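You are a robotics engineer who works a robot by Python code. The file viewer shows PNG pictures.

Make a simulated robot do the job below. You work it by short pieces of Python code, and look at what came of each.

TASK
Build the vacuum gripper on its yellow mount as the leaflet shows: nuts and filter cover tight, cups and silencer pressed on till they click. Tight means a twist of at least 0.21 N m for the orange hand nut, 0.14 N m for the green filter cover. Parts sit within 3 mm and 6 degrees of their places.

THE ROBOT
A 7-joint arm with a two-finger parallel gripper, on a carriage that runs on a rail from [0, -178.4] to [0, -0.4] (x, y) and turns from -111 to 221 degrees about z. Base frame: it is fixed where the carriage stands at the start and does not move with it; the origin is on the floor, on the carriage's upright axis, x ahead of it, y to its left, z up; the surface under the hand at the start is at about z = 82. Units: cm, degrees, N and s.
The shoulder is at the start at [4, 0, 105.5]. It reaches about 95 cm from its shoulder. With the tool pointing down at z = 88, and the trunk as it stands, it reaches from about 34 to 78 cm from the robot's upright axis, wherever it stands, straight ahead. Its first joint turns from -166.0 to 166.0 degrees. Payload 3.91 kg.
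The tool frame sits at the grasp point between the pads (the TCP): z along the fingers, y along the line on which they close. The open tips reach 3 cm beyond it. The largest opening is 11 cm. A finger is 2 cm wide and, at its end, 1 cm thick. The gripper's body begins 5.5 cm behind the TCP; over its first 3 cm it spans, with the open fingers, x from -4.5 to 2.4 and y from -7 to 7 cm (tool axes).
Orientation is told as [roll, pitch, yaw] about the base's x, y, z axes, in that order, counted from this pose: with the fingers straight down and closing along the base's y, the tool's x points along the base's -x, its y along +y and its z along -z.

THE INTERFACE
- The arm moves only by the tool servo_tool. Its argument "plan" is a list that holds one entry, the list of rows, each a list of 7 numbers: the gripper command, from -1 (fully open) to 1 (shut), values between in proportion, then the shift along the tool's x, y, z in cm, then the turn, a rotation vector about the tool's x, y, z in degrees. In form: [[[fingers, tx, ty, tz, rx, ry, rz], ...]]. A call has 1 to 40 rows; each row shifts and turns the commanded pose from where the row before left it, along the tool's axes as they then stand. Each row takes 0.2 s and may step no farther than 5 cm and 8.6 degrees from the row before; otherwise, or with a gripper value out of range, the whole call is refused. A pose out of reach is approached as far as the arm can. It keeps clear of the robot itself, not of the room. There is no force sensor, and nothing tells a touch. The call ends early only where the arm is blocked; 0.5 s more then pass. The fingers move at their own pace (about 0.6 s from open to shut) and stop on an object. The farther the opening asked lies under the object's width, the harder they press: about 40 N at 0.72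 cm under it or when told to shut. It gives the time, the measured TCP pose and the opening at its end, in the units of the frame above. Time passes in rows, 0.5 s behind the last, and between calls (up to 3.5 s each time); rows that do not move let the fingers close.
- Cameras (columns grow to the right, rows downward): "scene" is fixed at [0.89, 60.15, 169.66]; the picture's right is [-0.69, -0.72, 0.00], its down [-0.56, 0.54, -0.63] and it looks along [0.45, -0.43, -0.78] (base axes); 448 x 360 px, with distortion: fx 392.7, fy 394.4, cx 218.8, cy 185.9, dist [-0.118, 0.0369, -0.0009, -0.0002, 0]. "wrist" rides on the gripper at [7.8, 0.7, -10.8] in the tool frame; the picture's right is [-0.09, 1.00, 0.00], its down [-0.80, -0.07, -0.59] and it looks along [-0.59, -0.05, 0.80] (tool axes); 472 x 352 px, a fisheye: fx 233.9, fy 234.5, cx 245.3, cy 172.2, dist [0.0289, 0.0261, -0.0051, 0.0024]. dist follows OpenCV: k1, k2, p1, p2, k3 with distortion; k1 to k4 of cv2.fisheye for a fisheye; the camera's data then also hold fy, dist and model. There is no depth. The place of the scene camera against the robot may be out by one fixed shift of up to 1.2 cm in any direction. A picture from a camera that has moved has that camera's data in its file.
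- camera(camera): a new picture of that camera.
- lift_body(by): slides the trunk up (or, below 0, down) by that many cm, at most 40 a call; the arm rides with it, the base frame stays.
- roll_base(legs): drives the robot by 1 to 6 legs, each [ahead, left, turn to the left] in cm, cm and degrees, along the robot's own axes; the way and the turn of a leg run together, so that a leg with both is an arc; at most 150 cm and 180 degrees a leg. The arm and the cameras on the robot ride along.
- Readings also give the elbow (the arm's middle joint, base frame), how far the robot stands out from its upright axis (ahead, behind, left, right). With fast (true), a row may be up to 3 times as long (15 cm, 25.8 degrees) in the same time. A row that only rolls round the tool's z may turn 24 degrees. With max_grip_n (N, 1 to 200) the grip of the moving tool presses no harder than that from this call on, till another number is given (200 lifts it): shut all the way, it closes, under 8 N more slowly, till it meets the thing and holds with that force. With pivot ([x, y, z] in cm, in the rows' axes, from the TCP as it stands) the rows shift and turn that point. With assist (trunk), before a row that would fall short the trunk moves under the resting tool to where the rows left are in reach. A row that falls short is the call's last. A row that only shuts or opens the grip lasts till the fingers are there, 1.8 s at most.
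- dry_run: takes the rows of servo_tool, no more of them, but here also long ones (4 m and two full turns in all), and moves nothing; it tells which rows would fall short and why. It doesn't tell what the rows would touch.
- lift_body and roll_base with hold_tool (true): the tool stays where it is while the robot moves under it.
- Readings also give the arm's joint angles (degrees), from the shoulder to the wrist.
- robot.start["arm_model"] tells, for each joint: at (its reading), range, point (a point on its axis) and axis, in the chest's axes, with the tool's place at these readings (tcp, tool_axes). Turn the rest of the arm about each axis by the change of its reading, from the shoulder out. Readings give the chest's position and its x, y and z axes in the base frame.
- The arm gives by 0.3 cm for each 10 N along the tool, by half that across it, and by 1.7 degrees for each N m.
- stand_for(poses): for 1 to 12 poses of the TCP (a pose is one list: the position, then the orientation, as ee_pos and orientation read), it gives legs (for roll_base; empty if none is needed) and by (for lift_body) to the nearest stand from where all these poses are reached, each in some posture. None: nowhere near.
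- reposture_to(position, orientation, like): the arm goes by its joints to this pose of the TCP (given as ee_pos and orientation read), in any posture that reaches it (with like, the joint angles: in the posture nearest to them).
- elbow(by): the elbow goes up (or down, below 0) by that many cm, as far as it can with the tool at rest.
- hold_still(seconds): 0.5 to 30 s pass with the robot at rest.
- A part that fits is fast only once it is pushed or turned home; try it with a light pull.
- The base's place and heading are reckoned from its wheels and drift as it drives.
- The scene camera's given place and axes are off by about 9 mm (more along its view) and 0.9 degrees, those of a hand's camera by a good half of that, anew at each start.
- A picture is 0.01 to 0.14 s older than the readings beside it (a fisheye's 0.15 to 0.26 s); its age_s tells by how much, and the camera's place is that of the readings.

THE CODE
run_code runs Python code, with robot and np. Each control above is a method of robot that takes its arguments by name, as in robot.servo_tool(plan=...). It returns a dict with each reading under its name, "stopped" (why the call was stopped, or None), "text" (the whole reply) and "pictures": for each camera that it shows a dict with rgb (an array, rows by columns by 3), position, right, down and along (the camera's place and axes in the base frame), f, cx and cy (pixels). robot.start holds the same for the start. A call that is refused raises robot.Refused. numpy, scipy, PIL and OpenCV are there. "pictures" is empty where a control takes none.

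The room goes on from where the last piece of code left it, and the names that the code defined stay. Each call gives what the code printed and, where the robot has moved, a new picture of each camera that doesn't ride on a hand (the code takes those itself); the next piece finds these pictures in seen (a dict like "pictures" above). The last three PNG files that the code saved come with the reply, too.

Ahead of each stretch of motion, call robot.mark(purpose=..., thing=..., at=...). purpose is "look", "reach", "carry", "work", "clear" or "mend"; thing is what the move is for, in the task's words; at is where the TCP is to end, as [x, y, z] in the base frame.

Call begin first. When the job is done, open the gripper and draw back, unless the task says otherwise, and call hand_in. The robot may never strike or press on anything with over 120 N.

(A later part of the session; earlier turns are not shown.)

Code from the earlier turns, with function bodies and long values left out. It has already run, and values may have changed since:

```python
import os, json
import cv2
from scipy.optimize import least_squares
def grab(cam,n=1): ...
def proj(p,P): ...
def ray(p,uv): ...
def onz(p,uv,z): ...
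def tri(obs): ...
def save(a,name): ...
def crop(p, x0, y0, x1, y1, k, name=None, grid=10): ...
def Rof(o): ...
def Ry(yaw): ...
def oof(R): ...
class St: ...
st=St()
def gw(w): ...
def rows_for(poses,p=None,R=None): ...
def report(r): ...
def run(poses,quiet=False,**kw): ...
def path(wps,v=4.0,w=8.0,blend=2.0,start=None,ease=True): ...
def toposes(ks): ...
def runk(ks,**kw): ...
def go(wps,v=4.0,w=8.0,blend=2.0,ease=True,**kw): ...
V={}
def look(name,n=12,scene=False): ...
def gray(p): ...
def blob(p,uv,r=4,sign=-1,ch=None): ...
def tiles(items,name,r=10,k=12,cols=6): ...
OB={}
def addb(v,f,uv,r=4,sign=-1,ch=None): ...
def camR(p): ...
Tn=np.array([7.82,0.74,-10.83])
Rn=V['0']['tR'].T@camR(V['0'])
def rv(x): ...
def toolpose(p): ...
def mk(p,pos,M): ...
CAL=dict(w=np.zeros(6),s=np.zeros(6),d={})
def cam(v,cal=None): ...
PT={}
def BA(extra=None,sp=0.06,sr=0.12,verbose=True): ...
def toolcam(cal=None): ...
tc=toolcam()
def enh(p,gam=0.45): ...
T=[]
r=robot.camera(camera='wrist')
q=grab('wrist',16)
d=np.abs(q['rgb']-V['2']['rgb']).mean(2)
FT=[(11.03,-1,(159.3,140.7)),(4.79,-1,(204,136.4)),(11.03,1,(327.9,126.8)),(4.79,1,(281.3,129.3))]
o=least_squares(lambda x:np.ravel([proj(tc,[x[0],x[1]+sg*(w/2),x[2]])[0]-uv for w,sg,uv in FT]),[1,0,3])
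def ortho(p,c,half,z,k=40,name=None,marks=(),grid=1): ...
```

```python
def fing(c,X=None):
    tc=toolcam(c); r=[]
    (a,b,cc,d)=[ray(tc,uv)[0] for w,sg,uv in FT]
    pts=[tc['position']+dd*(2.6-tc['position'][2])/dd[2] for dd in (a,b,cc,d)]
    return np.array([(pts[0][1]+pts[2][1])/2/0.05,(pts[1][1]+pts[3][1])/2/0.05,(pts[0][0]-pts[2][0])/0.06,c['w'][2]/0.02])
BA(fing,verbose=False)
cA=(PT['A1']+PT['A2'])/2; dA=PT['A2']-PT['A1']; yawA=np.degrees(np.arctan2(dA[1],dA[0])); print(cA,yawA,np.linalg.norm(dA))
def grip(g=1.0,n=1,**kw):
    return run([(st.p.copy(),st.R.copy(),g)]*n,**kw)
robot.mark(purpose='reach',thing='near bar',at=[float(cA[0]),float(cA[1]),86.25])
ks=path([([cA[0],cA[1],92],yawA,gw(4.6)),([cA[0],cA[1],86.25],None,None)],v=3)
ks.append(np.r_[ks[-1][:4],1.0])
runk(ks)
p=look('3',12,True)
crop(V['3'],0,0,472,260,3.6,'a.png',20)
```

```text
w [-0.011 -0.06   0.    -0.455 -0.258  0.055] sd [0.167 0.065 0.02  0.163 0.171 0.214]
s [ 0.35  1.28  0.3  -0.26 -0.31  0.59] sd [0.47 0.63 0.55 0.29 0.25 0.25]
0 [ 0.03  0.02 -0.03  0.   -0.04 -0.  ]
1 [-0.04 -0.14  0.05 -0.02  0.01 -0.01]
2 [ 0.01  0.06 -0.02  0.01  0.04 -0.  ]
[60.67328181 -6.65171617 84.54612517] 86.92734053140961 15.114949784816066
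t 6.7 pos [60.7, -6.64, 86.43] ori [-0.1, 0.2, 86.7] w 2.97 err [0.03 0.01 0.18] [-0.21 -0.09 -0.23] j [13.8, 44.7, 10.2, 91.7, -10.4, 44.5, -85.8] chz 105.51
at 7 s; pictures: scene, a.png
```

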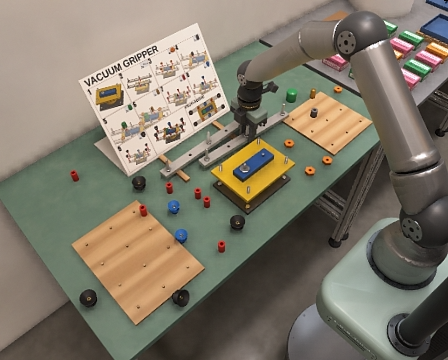

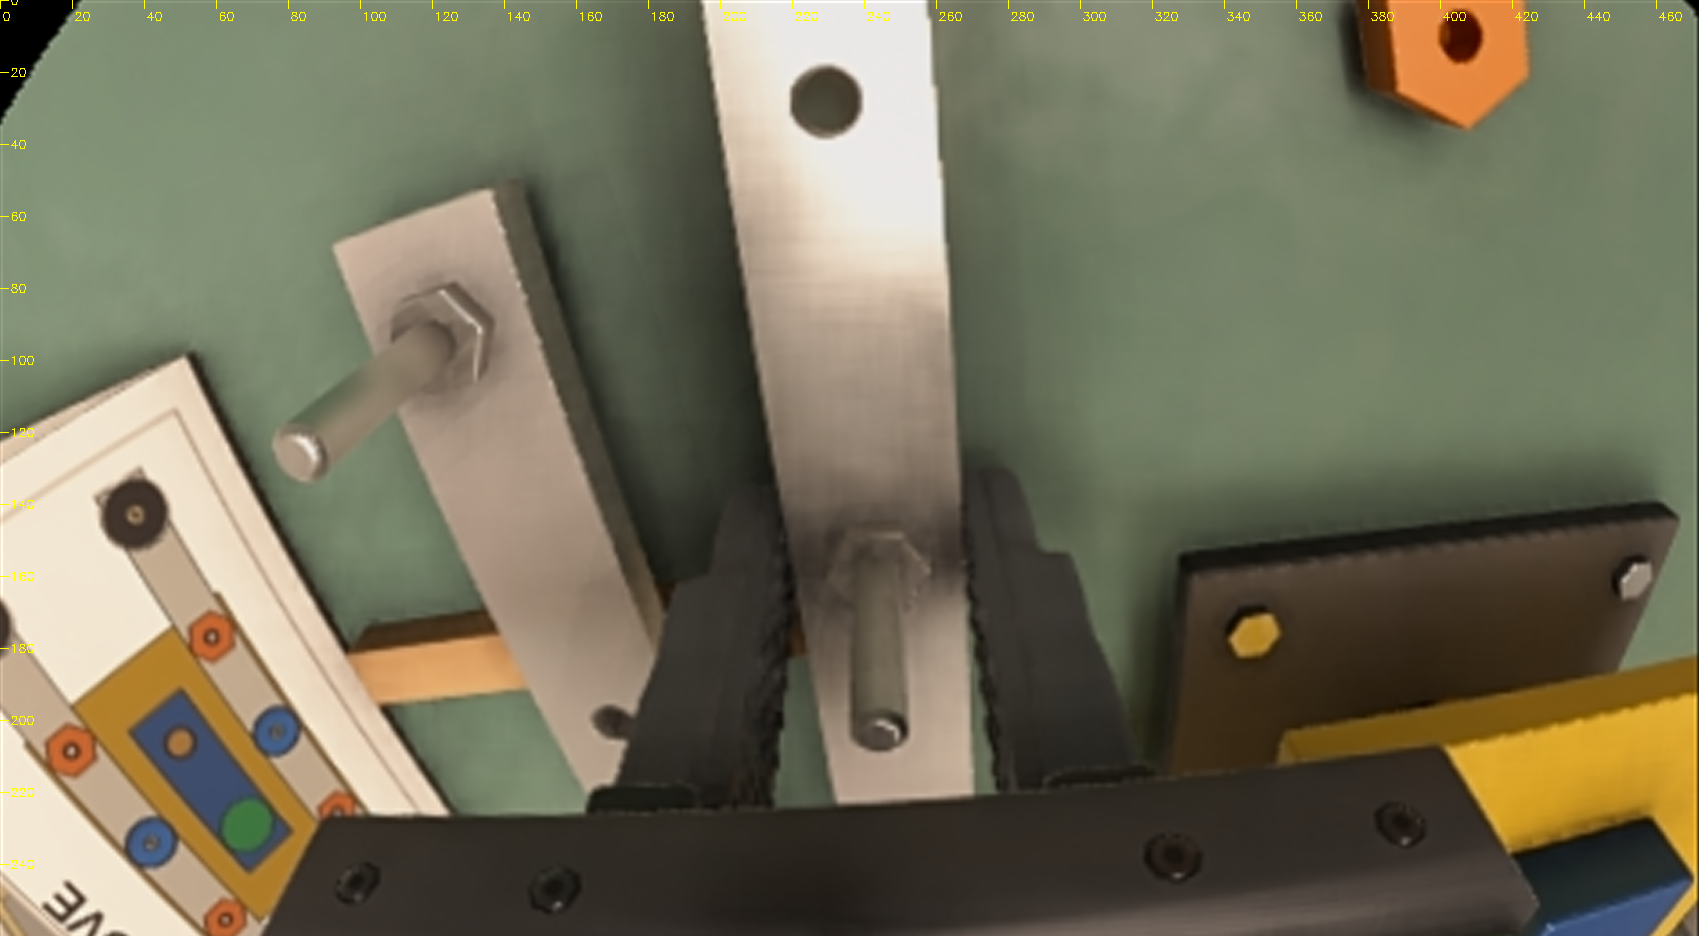

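```python
def samp(p,uv,ch=None):
    g=(gray(p) if ch is None else p['rgb']@np.array(ch,np.float32)).astype(np.float32)
    uv=np.asarray(uv,np.float32); sh=uv.shape[:-1]; uv=uv.reshape(-1,1,2) if uv.ndim!=3 else uv
    return cv2.remap(g,uv[...,0],uv[...,1],cv2.INTER_CUBIC).reshape(sh)
def edgepts(p,P,N,half,sign=0,ch=None,n=41):
    """3D points P with outward 3D normals N: find strongest edge along N within +-half; returns offsets, strengths"""
    t=np.linspace(-half,half,n); Q=P[:,None,:]+N[:,None,:]*t[None,:,None]
    uv=proj(p,Q.reshape(-1,3)).reshape(len(P),n,2)
    if ch=='rgb':
        g=np.stack([samp(p,uv,c) for c in np.eye(3)],-1); d=np.linalg.norm(np.gradient(g,axis=1),axis=-1)
    else:
        g=samp(p,uv,ch); d=np.gradient(g,axis=1); d=np.abs(d) if sign==0 else d*sign
    i=d[:,1:-1].argmax(1)+1; off=[];S=[]
    for k,j in enumerate(i):
        pk=d[k,j]; a=j;b=j
        while a>0 and d[k,a-1]>0.5*pk: a-=1
        while b<n-1 and d[k,b+1]>0.5*pk: b+=1
        w=d[k,a:b+1]-0.5*pk+1e-9; off.append((w*t[a:b+1]).sum()/w.sum()); S.append(pk)
    ok=(uv[...,0].min(1)>1)&(uv[...,1].min(1)>1)&(uv[...,0].max(1)<p['rgb'].shape[1]-2)&(uv[...,1].max(1)<p['rgb'].shape[0]-2)
    return np.array(off),np.array(S)*ok
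def circ(p,c,r,half=0.2,sign=0,ch=None,ang=(0,360),fixr=False,it=3,n=48,ret=False):
    c=np.array(c,float); a=np.radians(np.linspace(ang[0],ang[1],n,endpoint=False)) if isinstance(ang,tuple) else np.radians(np.concatenate([np.linspace(a0,a1,n//len(ang)) for a0,a1 in ang]))
    N=np.stack([np.cos(a),np.sin(a),0*a],-1)
    for i in range(it):
        off,S=edgepts(p,c+r*N,N,half,sign,ch); ok=S>0.25*np.median(S[S>0])
        Q=(c+(r+off)[:,None]*N)[ok,:2]
        o=least_squares(lambda x:np.linalg.norm(Q-x[:2],axis=1)-(r if fixr else x[2]),[c[0],c[1],r],loss='cauchy',f_scale=0.02)
        c[:2]=o.x[:2]; r=r if fixr else o.x[2]; half=max(half*0.7,0.12)
    return c,float(r),float(np.median(np.abs(o.fun)))
def tcam(v):
    q=toolcam(); q['rgb']=V[v]['rgb']; return q
addb('3','L1',(37.7,142.8),11); OB[('3','Br')]=np.array([83.8,125.3]); addb('3','n3',(405.8,9.6),9)
OB[('3','bolt1')]=np.array([348.3,176.3]);OB[('2','bolt1')]=np.array([294.7,116.3]);OB[('3','bolt2')]=np.array([454.3,161.3]);OB[('2','bolt2')]=np.array([381.4,106.3])
del OB[('3','bolt1')],OB[('2','bolt1')],OB[('3','bolt2')],OB[('2','bolt2')]
# leaflet dots
addb('3','L3',(58.8,176.8),8,1,(1,-0.5,-0.5));addb('2','L3',(102,123.8),5.5,1,(1,-0.5,-0.5));addb('0','L3',(245,215),3.5,1,(1,-0.5,-0.5))
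OB[('3','Bc1')]=np.array([92.3,67.7]);OB[('2','Bc1')]=np.array([133.7,51.2]);OB[('1','Bc1')]=np.array([142.6,134.7]);OB[('0','Bc1')]=np.array([214.2,194.8])
OB[('3','Lc')]=np.array([52.3,98])
BA(fing)
c3=cam('3'); print(c3['T'],oof(c3['TR']))
t3=tcam('3')
for z in (1.7,1.9,2.1):
    print(z,circ(t3,[7.55,0,z],0.5,0.3,1))
    xs=np.linspace(1.5,8,14)
    for sg in (-1,1):
        P=np.stack([xs,0*xs+1.5*sg,0*xs+z],-1); off,S=edgepts(t3,P,np.tile([0,sg,0.],(14,1)),0.3,-1); print('  ',np.round(np.polyfit(xs,sg*(1.5+off),1),4))
print('Am',onz(t3,(244.3,203),-2.4))
```

```text
w [ 0.025 -0.068 -0.    -0.478 -0.27  -0.081] sd [0.15  0.063 0.02  0.154 0.152 0.211]
s [ 0.32  1.    0.2  -0.24 -0.28  0.72] sd [0.44 0.58 0.49 0.29 0.24 0.25]
0 [ 0.05  0.03 -0.04  0.02  0.    0.01]
1 [-0.05 -0.07  0.06  0.    0.02  0.  ]
2 [-0.05  0.21  0.01  0.01  0.07  0.02]
3 [ 0.04 -0.08 -0.02  0.03 -0.07 -0.02]
A1 [ 60.19 -14.07  84.54] {'0': [0.0, 0.1], '1': [0.0, -0.1], '2': [-0.0, 0.0], 'S0': [0.0, -0.0]}
A2 [60.96  0.97 84.77] {'0': [-0.1, 0.0], '1': [0.1, 0.1], '2': [0.0, -0.0], 'S0': [0.0, 0.1]}
B1 [66.64 -3.41 84.63] {'0': [0.0, -0.0], '1': [-0.0, -0.0], '2': [-0.0, 0.0], 'S0': [0.0, -0.0]}
B2 [66.43 11.71 84.56] {'0': [-0.2, -0.0], '1': [0.1, 0.1], 'S0': [-0.0, 0.1]}
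n1 [ 38.32 -10.51  83.72] {'0': [-0.0, -0.0], '2': [0.0, -0.0], 'S0': [-0.0, -0.0]}
n2 [ 37.31 -17.66  83.68] {'0': [-0.0, -0.0], 'S0': [-0.0, -0.0]}
n3 [ 49.91 -14.71  83.78] {'0': [-0.0, 0.2], '1': [0.3, -0.1], '2': [0.0, -0.0], 'S0': [-0.0, -0.1], '3': [-0.0, -0.0]}
Y1 [40.4  -4.87 89.26] {'0': [0.1, 0.0], '1': [-0.0, -0.0], '2': [0.0, -0.0], 'S0': [0.1, -0.0]}
Y2 [40.41 14.31 89.27] {'0': [0.1, 0.3], '1': [0.1, -0.5], 'S0': [-0.2, 0.0]}
Y3 [54.51 -4.92 89.17] {'0': [0.0, -0.5], '1': [-0.4, 0.1], '2': [0.1, 0.1]}
s1 [42.17 -2.86 91.78] {'0': [0.0, 0.1], '1': [0.1, -0.0], '2': [0.0, -0.1]}
s2 [42.16 12.18 91.85] {'0': [0.2, 0.2], '1': [-0.0, -0.3]}
s3 [52.69 -2.86 91.74] {'0': [0.2, 0.2], '1': [-0.0, -0.2]}
sil [47.4   1.04 91.91] {'0': [-0.2, -0.1], '1': [0.0, -0.0], '2': [-0.1, 0.2]}
post [47.45  8.34 93.15] {'0': [-0.3, -0.4], '1': [0.0, 0.5]}
Am [60.57 -6.62 88.99] {'0': [0.1, 0.1], '1': [0.0, -0.0], '2': [0.0, -0.0]}
Ar [ 60.05 -22.88  88.1 ] {'0': [0.1, 0.0], '1': [-0.0, -0.0]}
Br [ 66.75 -11.94  89.04] {'0': [-0.1, -0.1], '1': [-0.3, 0.4], '2': [0.1, 0.1], '3': [0.0, -0.1]}
cup1 [39.53 18.55 84.65] {'0': [-0.1, -0.1], '1': [-0.0, 0.3], 'S0': [0.1, 0.1]}
Lc [ 74.36 -12.86  82.72] {'0': [0.2, -0.0], '1': [0.1, -0.8], '2': [-0.0, -0.1], 'S0': [-0.0, 0.2], '3': [-0.2, 0.1]}
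L1 [ 75.54 -10.48  85.05] {'0': [-0.1, 0.3], '2': [-0.1, 0.1], 'S0': [0.1, -0.2], '3': [0.2, -0.1]}
L2 [75.39  1.74 84.97] {'0': [-0.0, 0.1], '2': [0.1, -0.1], '1': [0.0, 0.1], 'S0': [-0.1, -0.1]}
L3 [75.6  -7.22 85.01] {'3': [-0.3, -0.0], '2': [0.1, 0.1], '0': [0.1, -1.7]}
Bc1 [ 68.35 -13.92  84.63] {'3': [0.1, 0.0], '2': [-0.0, -0.1], '1': [-0.1, 0.1], '0': [0.0, 0.1]}
[60.57598407 -6.60609672 86.27644537] [-0.09941077  0.12328392 86.69462684]
1.7 (array([ 7.4677953 , -0.04769785,  1.7       ]), 0.5022508383655995, 0.00434174031287457)
   [-0.0028 -1.5383]
   [-0.005   1.5027]
1.9 (array([ 7.46153661, -0.05942788,  1.9       ]), 0.5103076557415247, 0.004857069100517197)
   [-0.0032 -1.5723]
   [-0.0053  1.5168]
2.1 (array([ 7.45546817, -0.07081216,  2.1       ]), 0.5182981289886711, 0.004939542638089545)
   [-0.0042 -1.603 ]
   [-0.0054  1.5302]
Am [[-0.34398202 -0.00849583 -2.4       ]]
at 7 s; pictures: none, as the robot has not moved
```

```python
cN=(PT['s1']+PT['s2'])/2
robot.mark(purpose='carry',thing='near bar',at=[42.17,4.66,92.2])
ks=path([([60.67,-6.65,98.5],None,None),([42.17,4.66,98.5],90,None),([42.17,4.66,95.5],None,None)],v=3.5,blend=4)
ks.append(ks[-1])
runk(ks)
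p=look('4',12,True)
crop(V['4'],100,0,472,260,4.5,'a.png',20)
```

```text
t 9.8 pos [42.18, 4.67, 95.55] ori [0.0, 0.1, 89.9] w 2.97 err [0.01 0.01 0.05] [-0.1  0.  -0.1] j [8.6, 14.2, 17.3, 127.0, -6.7, 39.6, -76.5] chz 105.51
at 10 s; pictures: scene, a.png
```

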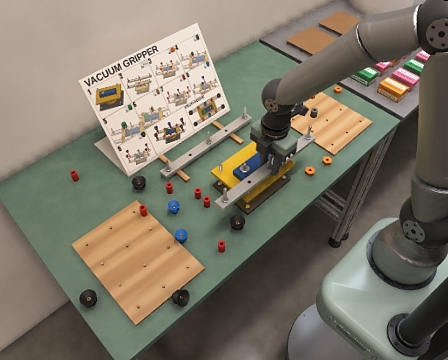

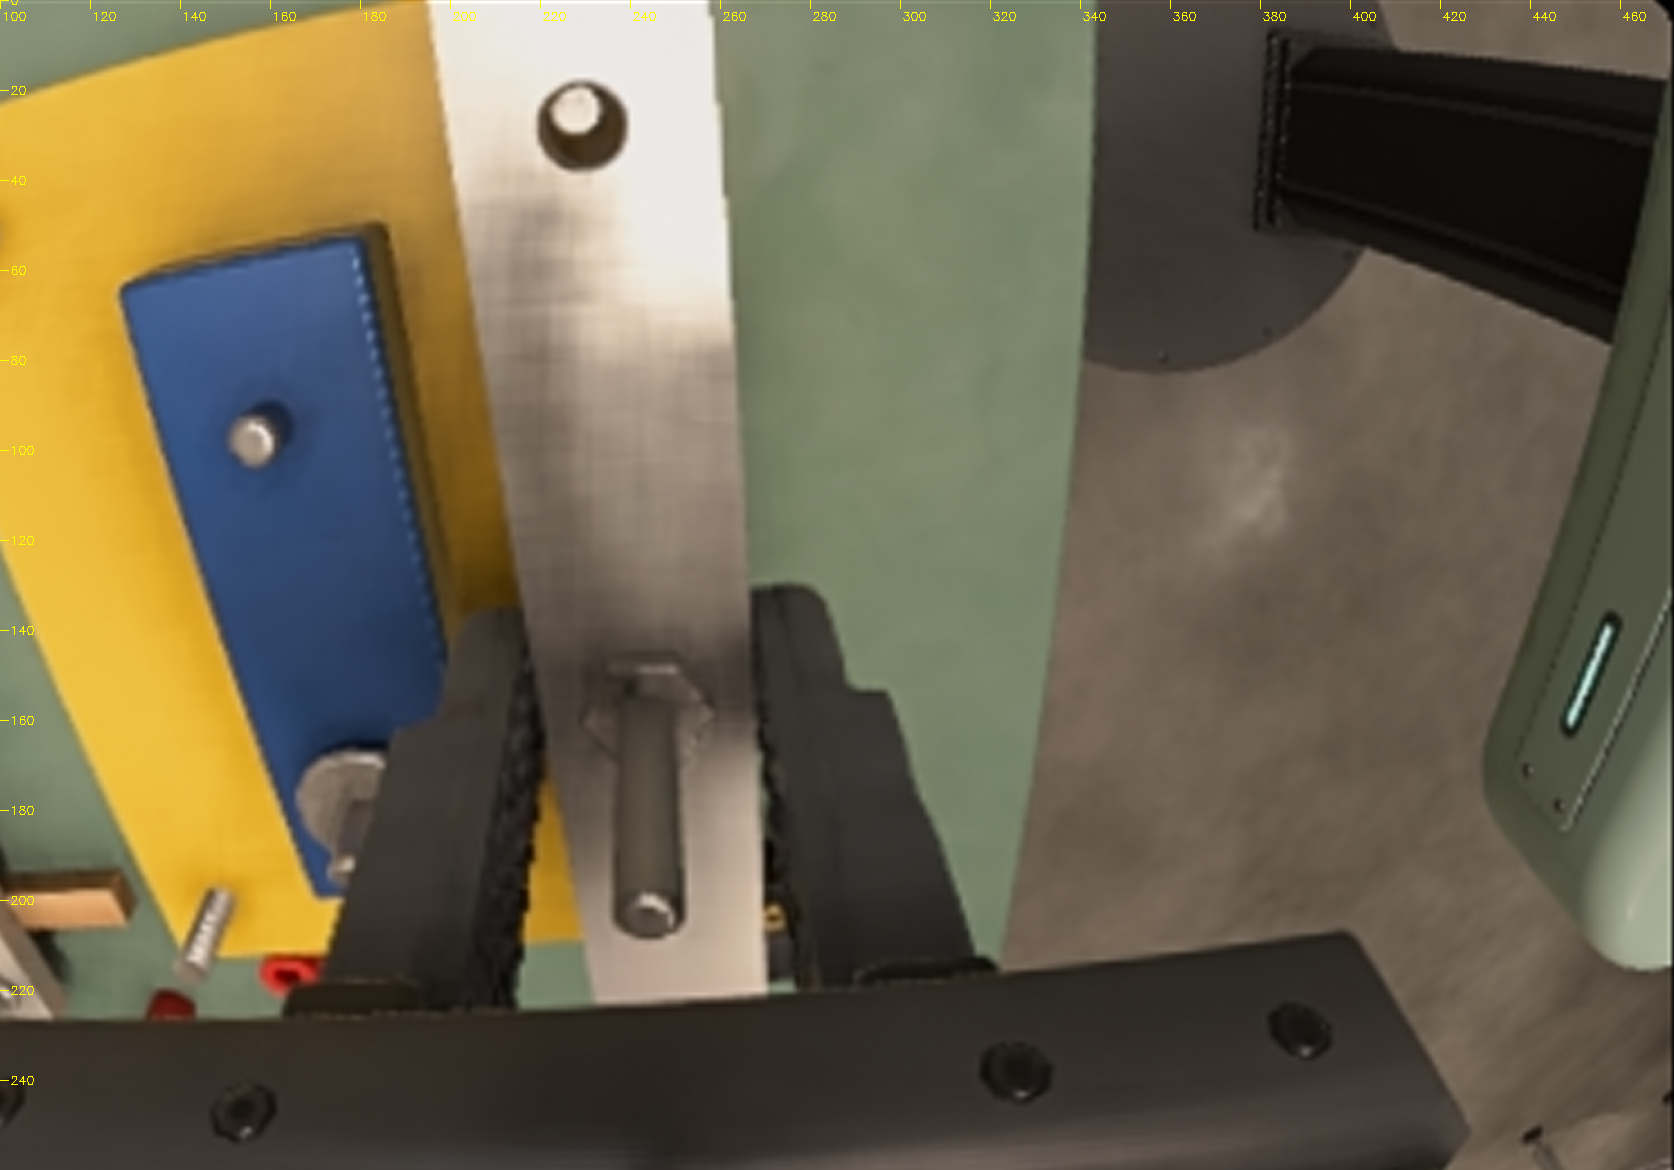

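```python
t4=tcam('4')
print('hole',circ(t4,[7.47,-0.05,1.72],0.5,0.15,1))
zs=95.53-91.8
print('stud',onz(t4,(228,24),zs), circ(t4,onz(t4,(228,24),zs)[0],0.33,0.12,-1))
OB[('4','s1')]=proj(t4,circ(t4,onz(t4,(228,24),zs)[0],0.33,0.12,-1)[0])[0]
OB[('4','sil')]=np.array([156,98.2])
OB[('4','s4')]=np.array([142.3,215.5]); OB[('S0','s4')]=np.array([220,164.8])
BA(fing,verbose=False)
c4=cam('4');print(c4['T'],oof(c4['TR']))
for f in ['s1','s2','s3','s4','sil','post']: print(f,PT[f],c4['TR'].T@(PT[f]-c4['T']))
# plate far edge, block edges in tool frame
def linefit(p,a,b,N,half=0.3,sign=0,ch='rgb',n=20):
    P=np.linspace(a,b,n); N=np.array(N,float); off,S=edgepts(p,P,np.tile(N,(n,1)),half,sign,ch); t=np.linspace(0,1,n)
    o=least_squares(lambda x:(x[0]+x[1]*t-off)[S>0],[np.median(off),0],loss='cauchy',f_scale=0.02)
    A=P[0]+N*o.x[0];B=P[-1]+N*(o.x[0]+o.x[1]); return np.round(A,3),np.round(B,3),round(float(np.degrees(np.arctan2(B[1]-A[1],B[0]-A[0]))),2),round(float(np.median(np.abs(o.fun))),3)
print(linefit(c4,[54.5,3,89.25],[54.5,11,89.25],[1,0,0],0.5))
print(linefit(c4,[49.5,-1,90.8],[49.5,8,90.8],[1,0,0],0.5))
print(linefit(c4,[45,-4.9,89.25],[52,-4.9,89.25],[0,-1,0],0.5))
for v in '012':
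    print(v,linefit(cam(v),[40.4,-4,89.25],[40.4,13,89.25],[-1,0,0],0.5),linefit(cam(v),[54.5,-1,89.25],[54.5,8,89.25],[1,0,0],0.5))
ortho(c4,(47.5,4.6),(9,12),89.25,60,'a.png')
tiles([('s',V['4'],[(229,27)]),('s',V['4'],[(156,98)]),('s',V['4'],[(144,208)])],'b.png',r=16,k=16,cols=3)
```

```text
hole (array([ 7.47568922, -0.04828512,  1.72      ]), 0.5063473014037521, 0.003923083058775367)
stud [[ 7.66176958 -0.208485    3.73      ]] (array([ 7.62750941, -0.21438716,  3.73      ]), 0.29793689509417465, 0.007237549756088757)
w [-0.067 -0.069 -0.    -0.531 -0.237 -0.045] sd [0.104 0.057 0.02  0.141 0.145 0.183]
s [ 0.62  0.87  0.22 -0.17 -0.22  0.66] sd [0.38 0.54 0.45 0.27 0.22 0.22]
0 [ 0.07  0.05 -0.05  0.03  0.02  0.  ]
1 [-0.04 -0.07  0.05  0.01  0.02 -0.  ]
2 [-0.03  0.2   0.01  0.02  0.05  0.01]
3 [ 0.06 -0.1  -0.    0.02 -0.07 -0.02]
4 [-0.05 -0.   -0.01 -0.01  0.02  0.01]
[42.07838401  4.75054256 95.43165696] [2.04011187e-02 1.79002098e-02 8.97462183e+01]
s1 [42.2376092  -2.80076369 91.82591728] [ 7.54940006 -0.19395544  3.60802959]
s2 [42.23314815 12.19580986 91.90830798] [-7.44698015 -0.12303892  3.520979  ]
s3 [52.7240663  -2.81844617 91.79883387] [  7.52062611 -10.68039696   3.63137014]
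s4 [52.79156411 12.23844193 91.51310613] [ -7.53650179 -10.68130252   3.91239347]
sil [47.46056298  1.0611364  91.96786561] [ 3.6644483  -5.39970111  3.46301393]
post [47.51053882  8.35640371 93.20848942] [-3.63058086 -5.41692089  2.22010475]
(array([54.481,  3.   , 89.25 ]), array([54.514, 11.   , 89.25 ]), 89.77, 0.007)
(array([49.539, -1.   , 90.8  ]), array([49.567,  8.   , 90.8  ]), 89.82, 0.005)
(array([45.   , -4.826, 89.25 ]), array([52.   , -4.839, 89.25 ]), -0.11, 0.005)
0 (array([40.475, -4.   , 89.25 ]), array([40.428, 13.   , 89.25 ]), 90.16, 0.02) (array([54.566, -1.   , 89.25 ]), array([54.571,  8.   , 89.25 ]), 89.97, 0.023)
1 (array([40.502, -4.   , 89.25 ]), array([40.427, 13.   , 89.25 ]), 90.25, 0.006) (array([54.541, -1.   , 89.25 ]), array([54.514,  8.   , 89.25 ]), 90.17, 0.006)
2 (array([40.352, -4.   , 89.25 ]), array([40.448, 13.   , 89.25 ]), 89.67, 0.015) (array([54.569, -1.   , 89.25 ]), array([54.379,  8.   , 89.25 ]), 91.2, 0.065)
at 10 s; pictures: a.png, b.png
```

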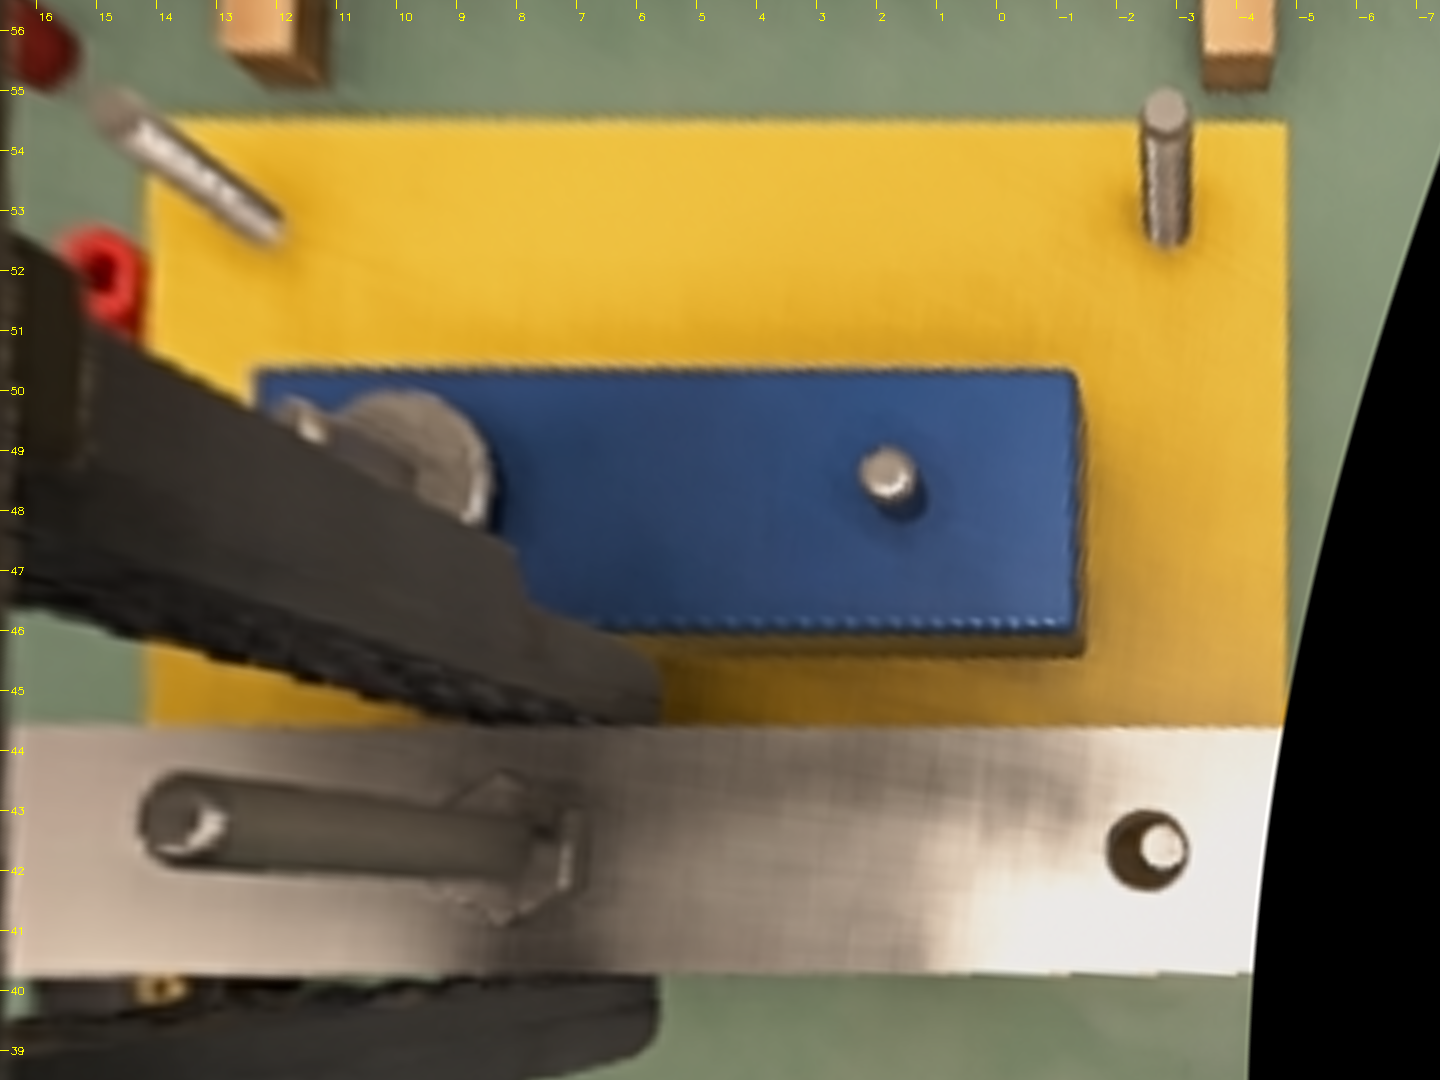

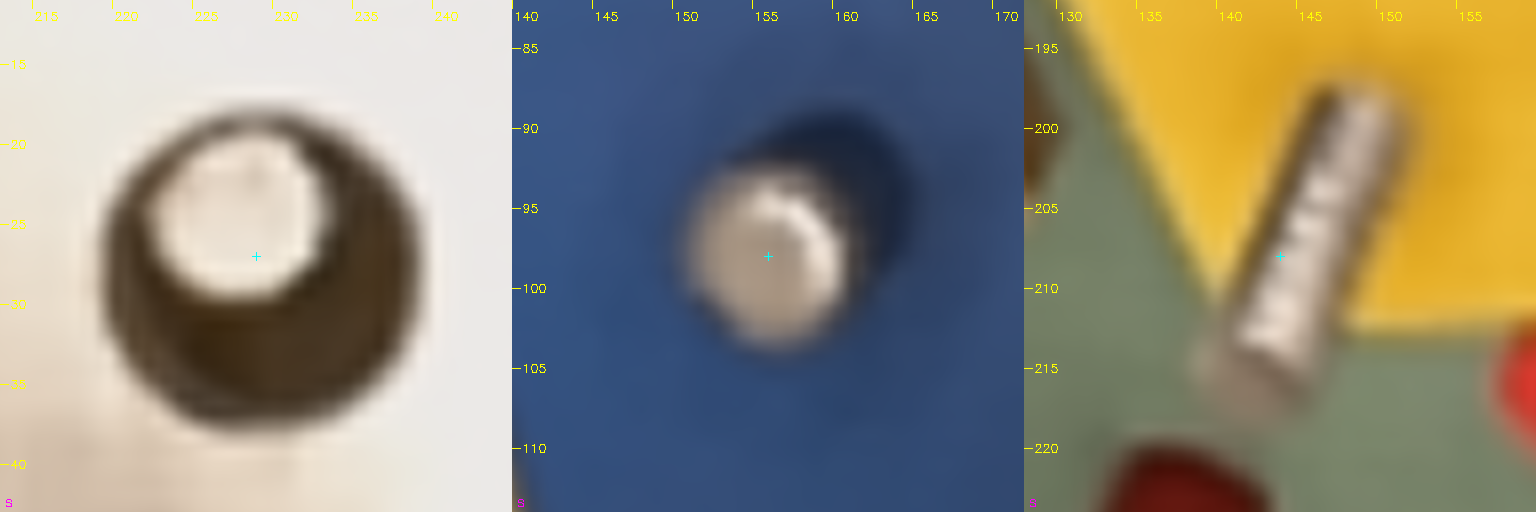

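```python
x,y=42.17+0.166,4.66-0.15
r=go([([x,y,95.2],None,None),([x,y,93.9],None,None)],v=0.8,blend=0.2)
if r['ee_pos'][2]-93.9<0.25:
    r=go([([x,y,92.2],None,None)],v=1.0)
p=look('5',8,True)
t5=tcam('5');print('hole',circ(t5,[7.47,-0.05,1.72],0.5,0.15,1))
crop(V['5'],100,0,472,260,4.5,'a.png',20)
```

```text
t 11.0 pos [42.44, 4.59, 94.01] ori [0.0, 0.1, 89.8] w 2.97 err [0.1  0.08 0.11] [-0.1  0.  -0.2] j [8.3, 16.5, 16.7, 127.3, -7.9, 37.2, -75.7] chz 105.51 
t 12.1 pos [42.37, 4.48, 92.32] ori [0.0, 0.2, 89.8] w 2.97 err [ 0.03 -0.03  0.12] [-0.2  0.  -0.2] j [7.5, 18.5, 16.1, 127.9, -9.3, 34.6, -74.4] chz 105.51 
hole (array([ 7.37853763, -0.03218906,  1.72      ]), 0.5157240626994487, 0.0049699593396146935)
at 12 s; pictures: scene, a.png
```

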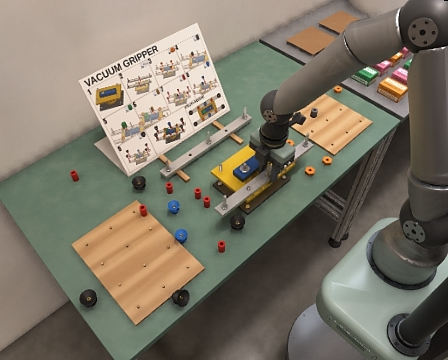

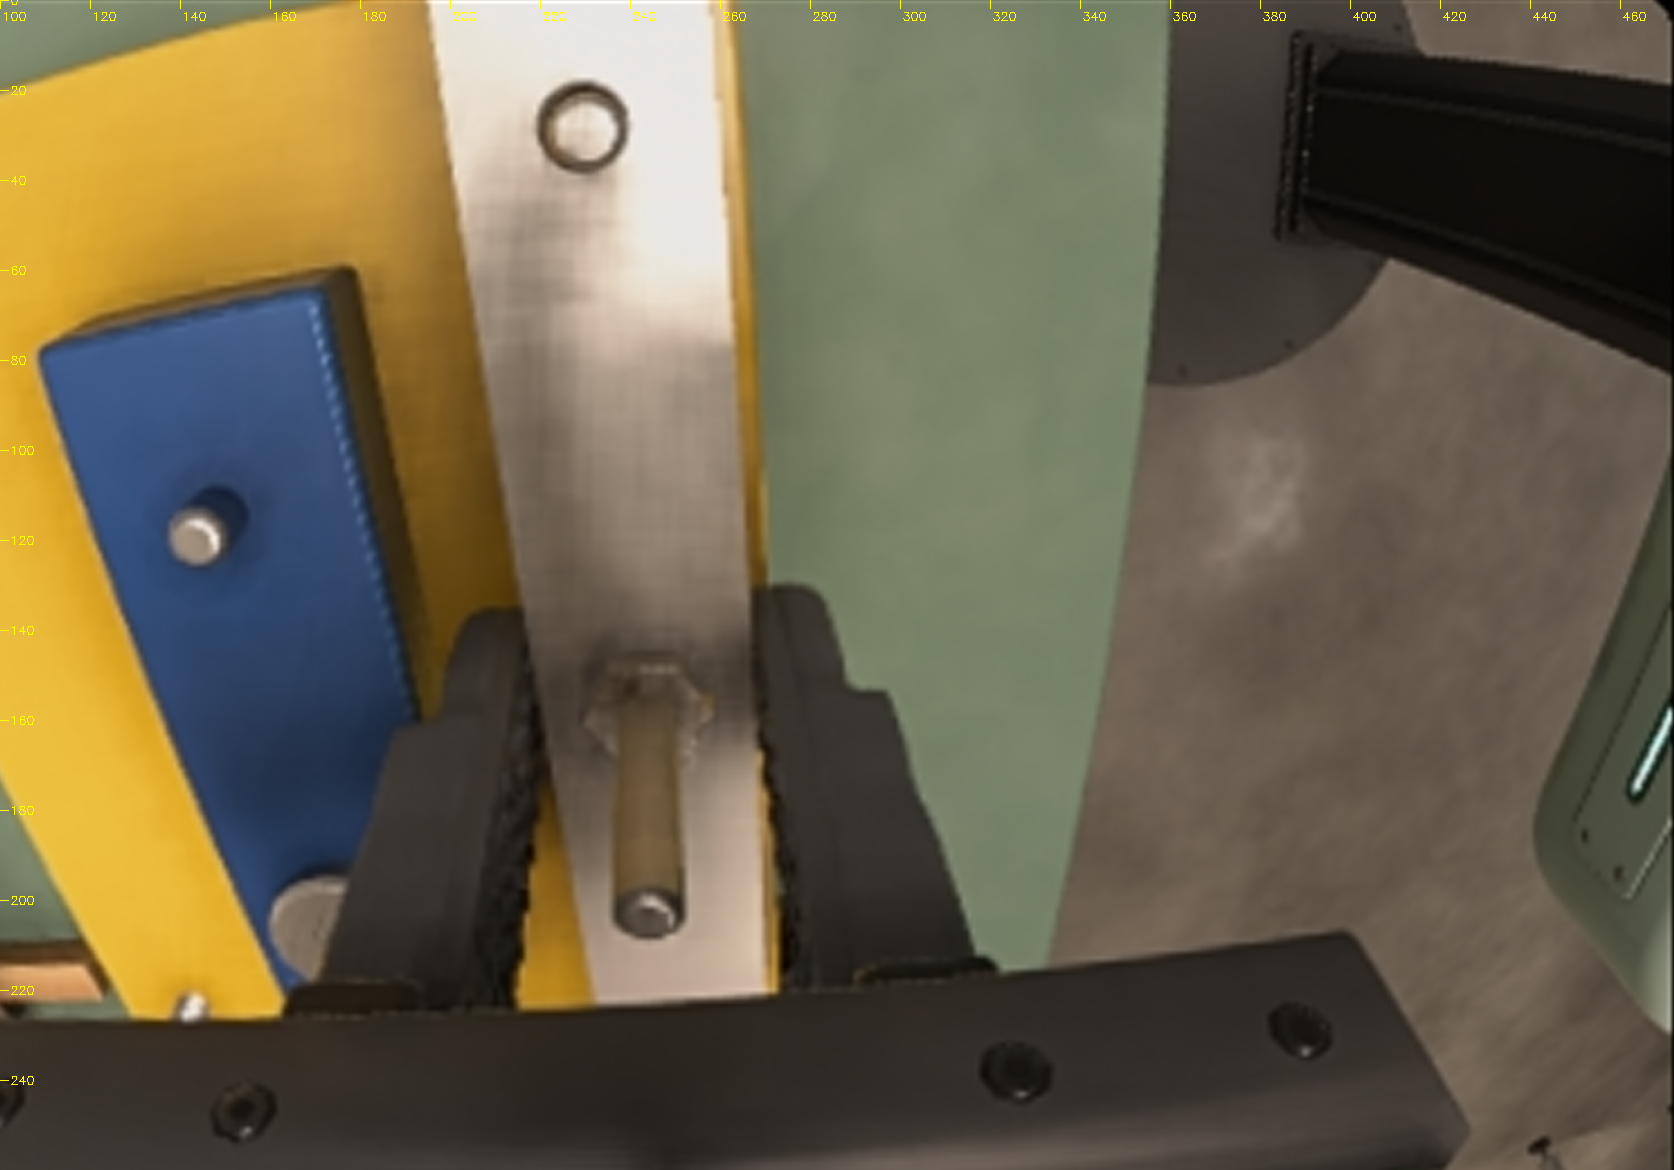

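```python
OB[('5','sil')]=np.array([144,119]); OB[('5','s1')]=blob(V['5'],(229.5,28.3),8.5,1); print(OB[('5','s1')])
cB=(PT['B1']+PT['B2'])/2; dB=PT['B2']-PT['B1']; yawB=np.degrees(np.arctan2(dB[1],dB[0])); print(cB,yawB)
robot.mark(purpose='clear',thing='near bar',at=[x,y,99.0])
grip(gw(3.8))
robot.mark(purpose='reach',thing='far bar',at=[float(cB[0]),float(cB[1]),86.25])
ks=path([([x,y,99.5],None,None),([cB[0],cB[1],99.5],yawB,gw(4.8)),([cB[0],cB[1],93.5],None,None)],v=3.8,blend=2.5); ks.append(ks[-1])
runk(ks)
p=look('6',12,True)
crop(V['6'],0,0,472,260,3.6,'a.png',20)
```

```text
[230.22910356  28.90489631]
[66.53840402  4.16658462 84.65504688] 90.72097892326607
t 12.6 pos [42.38, 4.5, 92.31] ori [0.1, 0.2, 89.8] w 3.75 err [ 0.04 -0.01  0.11] [-0.2  0.1 -0.2] j [7.4, 18.6, 16.0, 127.9, -9.4, 34.6, -74.3] chz 105.51 
t 15.4 pos [66.53, 4.17, 93.46] ori [0.1, -0.1, 90.9] w 4.76 err [-0.01  0.   -0.04] [0.1  0.1  0.18] j [5.0, 46.7, 14.6, 75.0, -12.1, 60.0, -79.6] chz 105.51
at 15 s; pictures: scene, a.png
```

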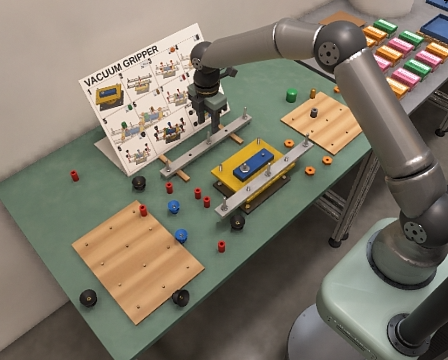

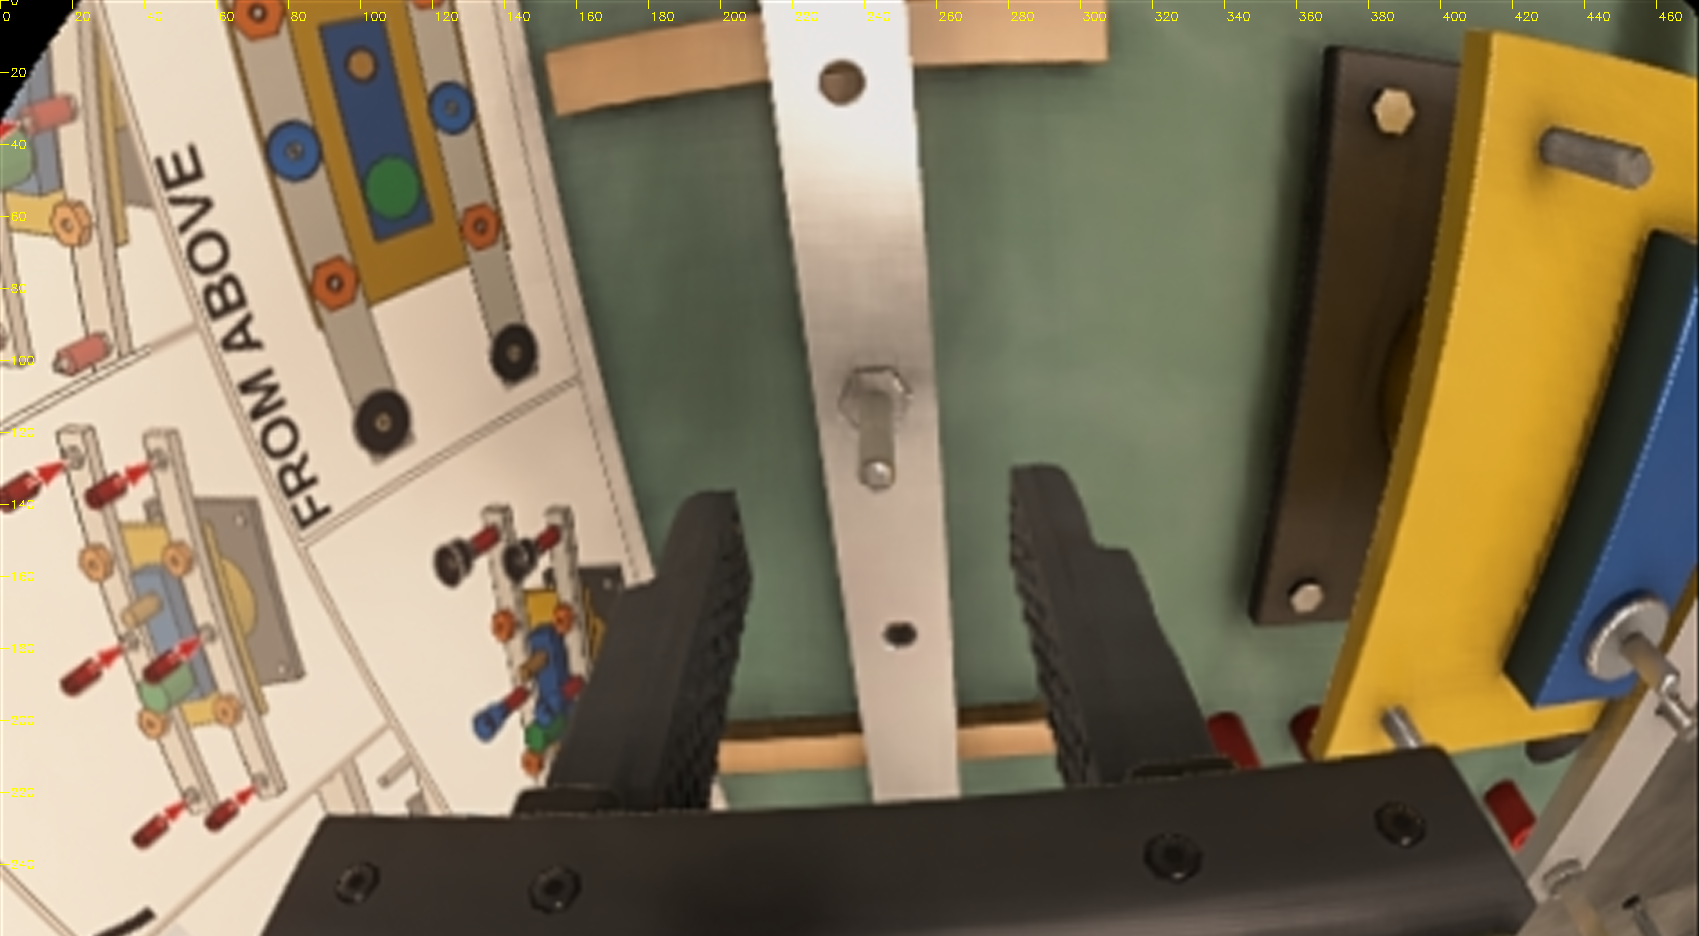

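```python
addb('6','B1',(233.8,22.8),9);addb('6','B2',(250.2,176.3),6);addb('6','L2',(142.8,98),9)
OB[('6','s3')]=np.array([454.8,46.7]);OB[('6','bolt1')]=blob(V['6'],(387,30.8),9,1);OB[('3','bolt1')]=blob(V['3'],(348.3,176.3),10,1);OB[('6','Bm')]=np.array([243.7,131.5])
OB[('6','Y3')]=np.array([413.5,8.7])
BA(fing,verbose=False)
c6=cam('6');print(c6['T'],oof(c6['TR']),st.p)
for f in ['B1','B2','Bm','s3','Y3']: print(f,np.round(PT[f],2),np.round(c6['TR'].T@(PT[f]-c6['T']),2),np.round(proj(c6,PT[f])[0]-OB[('6',f)],1))
def corr(v): return V[v]['cp']-cam(v)['T']     # commanded minus where the camera says the tool is
cB=(PT['B1']+PT['B2'])/2+corr('6'); dB=PT['B2']-PT['B1']; yawB=np.degrees(np.arctan2(dB[1],dB[0])); print(cB,yawB)
assert np.linalg.norm(cB[:2]-st.p[:2])<0.4
ks=path([([cB[0],cB[1],cB[2]+1.7],yawB,None)],v=3); ks.append(np.r_[ks[-1][:4],1.0]); runk(ks)
assert 2.8<st.last['width']<3.1
robot.mark(purpose='carry',thing='far bar',at=[52.85,4.55,92.2])
ks=path([([cB[0],cB[1],97],None,None),([52.85,4.55,97],90,None),([52.85,4.55,95.5],None,None)],v=3.5,blend=4); ks.append(ks[-1]); runk(ks)
p=look('7',12,True)
crop(V['7'],100,0,472,260,4.5,'a.png',20)
```

```text
w [-0.084 -0.066 -0.    -0.515 -0.201  0.013] sd [0.089 0.052 0.02  0.128 0.13  0.146]
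s [ 0.65  0.76  0.15 -0.17 -0.22  0.66] sd [0.35 0.5  0.42 0.26 0.21 0.19]
0 [ 0.07  0.03 -0.06  0.03 -0.    0.04]
1 [-0.05 -0.09  0.05  0.02  0.02  0.04]
2 [-0.07  0.18  0.02  0.02  0.04  0.04]
3 [ 0.04 -0.13 -0.    0.   -0.07 -0.01]
4 [-0.05 -0.03 -0.02 -0.01  0.02  0.02]
5 [ 0.03  0.01  0.05 -0.01 -0.02 -0.01]
6 [ 0.03  0.04 -0.03  0.    0.01 -0.23]
[66.52760572  4.11116805 93.57216716] [ 0.19553809 -0.11852211 90.62645879] [66.53840402  4.16658462 93.5       ]
B1 [66.62 -3.42 84.69] [ 7.55 -0.04  8.87] [0.1 0.1]
B2 [66.39 11.64 84.65] [-7.52  0.02  8.94] [-0.1  0.1]
Bm [66.49  4.23 88.76] [-0.11  0.02  4.82] [-0.  -0.1]
s3 [52.68 -2.92 91.86] [ 6.88 13.92  1.74] [-0.   0.3]
Y3 [54.5 -4.9 89.3] [ 8.89 12.11  4.3 ] [-0.1 -0.2]
[66.51750418  4.16604677 84.59859497] 90.87555059310245
t 17.1 pos [66.32, 4.18, 86.33] ori [0.1, -0.1, 90.9] w 2.97 err [-0.2   0.01  0.03] [0.1  0.1  0.02] j [4.4, 52.4, 13.6, 76.7, -13.4, 52.7, -78.6] chz 105.51 
t 19.4 pos [52.93, 4.56, 95.62] ori [0.1, 0.0, 90.3] w 2.97 err [0.08 0.01 0.12] [-0.   0.1  0.3] j [8.1, 27.2, 16.7, 106.7, -10.1, 47.6, -76.6] chz 105.51
at 19 s; pictures: scene, a.png
```

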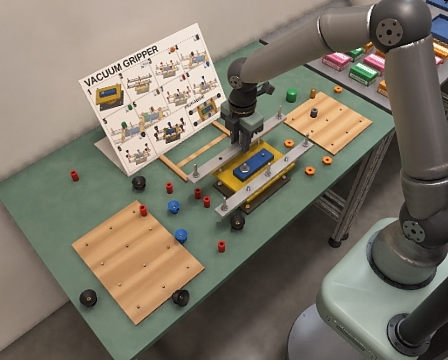

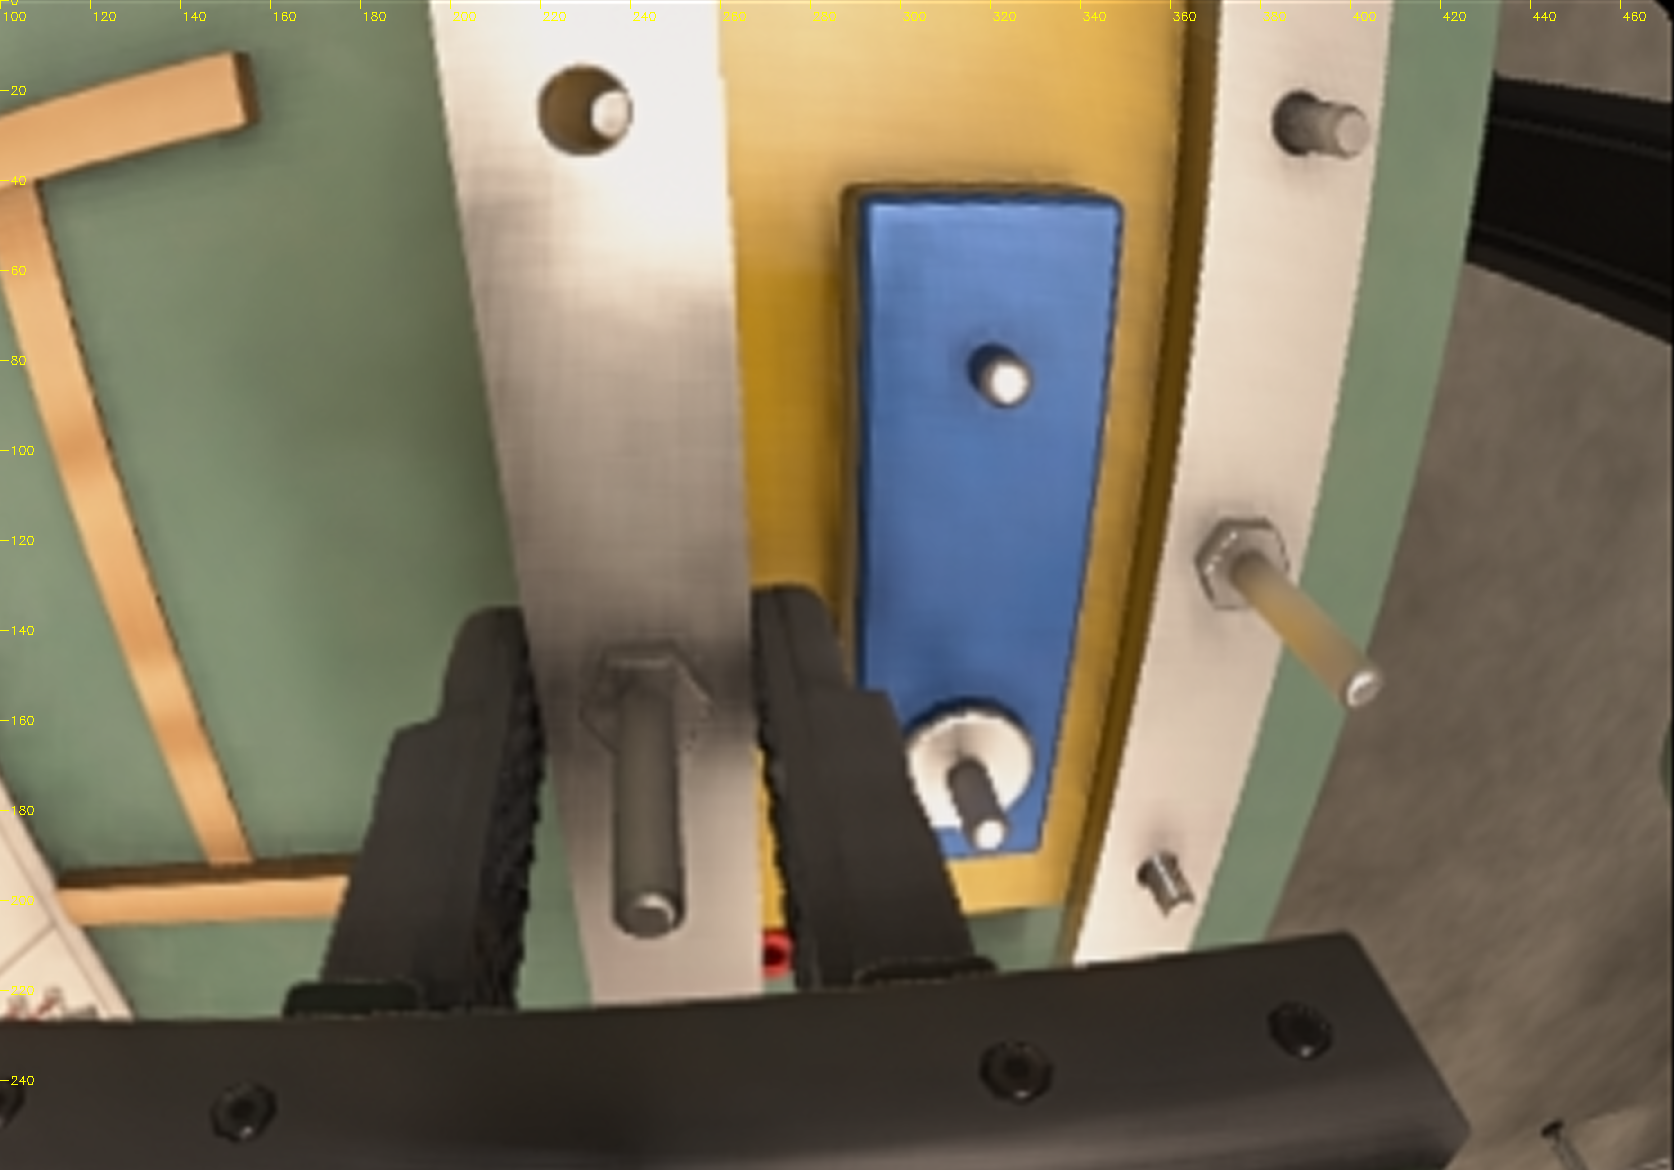

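```python
t7=tcam('7')
h=circ(t7,[7.55,0,1.65],0.5,0.2,1,ang=(130,410)); print('hole',h)
OB[('7','sil')]=np.array([323.7,85]);OB[('7','s1')]=np.array([400.3,29.2]);OB[('7','post')]=np.array([319.6,185]);OB[('7','s3')]=np.array([236.2,25.2])
BA(fing,verbose=False)
c7=cam('7');t7=tcam('7');print(c7['T'],oof(c7['TR']),st.p)
for f in ['s1','s2','s3','s4','sil','post']: print(f,np.round(PT[f],2),np.round(c7['TR'].T@(PT[f]-c7['T']),2),np.round(proj(c7,PT[f])[0]-OB[('7',f)],1) if ('7',f) in OB else '')
zb=c7['T'][2]-1.65
print('held',linefit(c7,[51.35,-3,zb],[51.35,3,zb],[-1,0,0],0.4),linefit(c7,[54.35,-3,zb],[54.35,3,zb],[1,0,0],0.4))
print('held far',linefit(c7,[51.35,9,zb],[51.35,11,zb],[-1,0,0],0.2),linefit(c7,[54.35,9,zb],[54.35,11,zb],[1,0,0],0.2))
print('block',linefit(c7,[45.5,0,90.8],[45.5,7,90.8],[-1,0,0],0.3))
print('barA',linefit(c7,[40.75,-3,90.5],[40.75,14,90.5],[-1,0,0],0.3),linefit(c7,[43.75,-3,90.5],[43.75,14,90.5],[1,0,0],0.2))
print('hole',circ(c7,c7['T']+c7['TR']@h[0],0.5,0.2,1,ang=(-130,130)))
ortho(c7,(47.5,4.6),(9,12),zb,60,'a.png')
tiles([('s',V['7'],[(232,24),(236.2,25.2)]),('s',V['7'],[(400.3,29.2)]),('s',V['7'],[(319.6,185)])],'b.png',r=16,k=16,cols=3)
```

```text
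hole (array([7.55363888e+00, 2.53628449e-03, 1.65000000e+00]), 0.511106875374638, 0.004192002191904853)
w [-0.053 -0.052 -0.    -0.482 -0.219  0.022] sd [0.087 0.052 0.02  0.127 0.128 0.149]
s [ 0.61  0.76  0.2  -0.16 -0.22  0.67] sd [0.36 0.5  0.42 0.26 0.21 0.19]
0 [ 0.08  0.04 -0.06  0.05 -0.01  0.05]
1 [-0.06 -0.07  0.05  0.03  0.02  0.05]
2 [-0.07  0.2   0.04  0.02  0.06  0.05]
3 [ 0.04 -0.1   0.   -0.   -0.06 -0.  ]
4 [-0.07 -0.01 -0.01 -0.01  0.02  0.04]
5 [ 0.02  0.03  0.07 -0.01 -0.02  0.02]
6 [ 0.03  0.07 -0.03 -0.    0.01 -0.27]
7 [ 0.01 -0.09 -0.06  0.01 -0.03 -0.08]
[52.90570982  4.59032803 95.55175375] [-6.91422250e-02 -1.60894076e-01  9.03076508e+01] [52.85  4.55 95.5 ]
s1 [42.22 -2.84 91.87] [ 7.38 10.73  3.64] [-0.1  0.3]
s2 [42.22 12.15 91.93] [-7.6  10.65  3.63] 
s3 [52.68 -2.89 91.86] [7.49 0.27 3.67] [ 0.  -0.2]
s4 [52.77 12.19 91.53] [-7.59  0.1   4.04] 
sil [47.44  1.04 91.98] [3.54 5.49 3.56] [ 0.1 -0.2]
post [47.46  8.26 93.29] [-3.7   5.43  2.26] [-0.  0.]
held (array([51.402, -3.   , 93.902]), array([51.4  ,  3.   , 93.902]), 90.02, 0.006) (array([54.459, -3.   , 93.902]), array([54.444,  3.   , 93.902]), 90.15, 0.005)
held far (array([51.362,  9.   , 93.902]), array([51.382, 11.   , 93.902]), 89.44, 0.002) (array([54.435,  9.   , 93.902]), array([54.418, 11.   , 93.902]), 90.48, 0.006)
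block (array([45.319,  0.   , 90.8  ]), array([45.367,  7.   , 90.8  ]), 89.6, 0.02)
barA (array([40.737, -3.   , 90.5  ]), array([40.762, 14.   , 90.5  ]), 89.91, 0.008) (array([43.752, -3.   , 90.5  ]), array([43.799, 14.   , 90.5  ]), 89.84, 0.007)
hole (array([52.9407885 , -2.98694936, 93.88054681]), 0.5100786055865034, 0.0028149797281086797)
at 19 s; pictures: a.png, b.png
```

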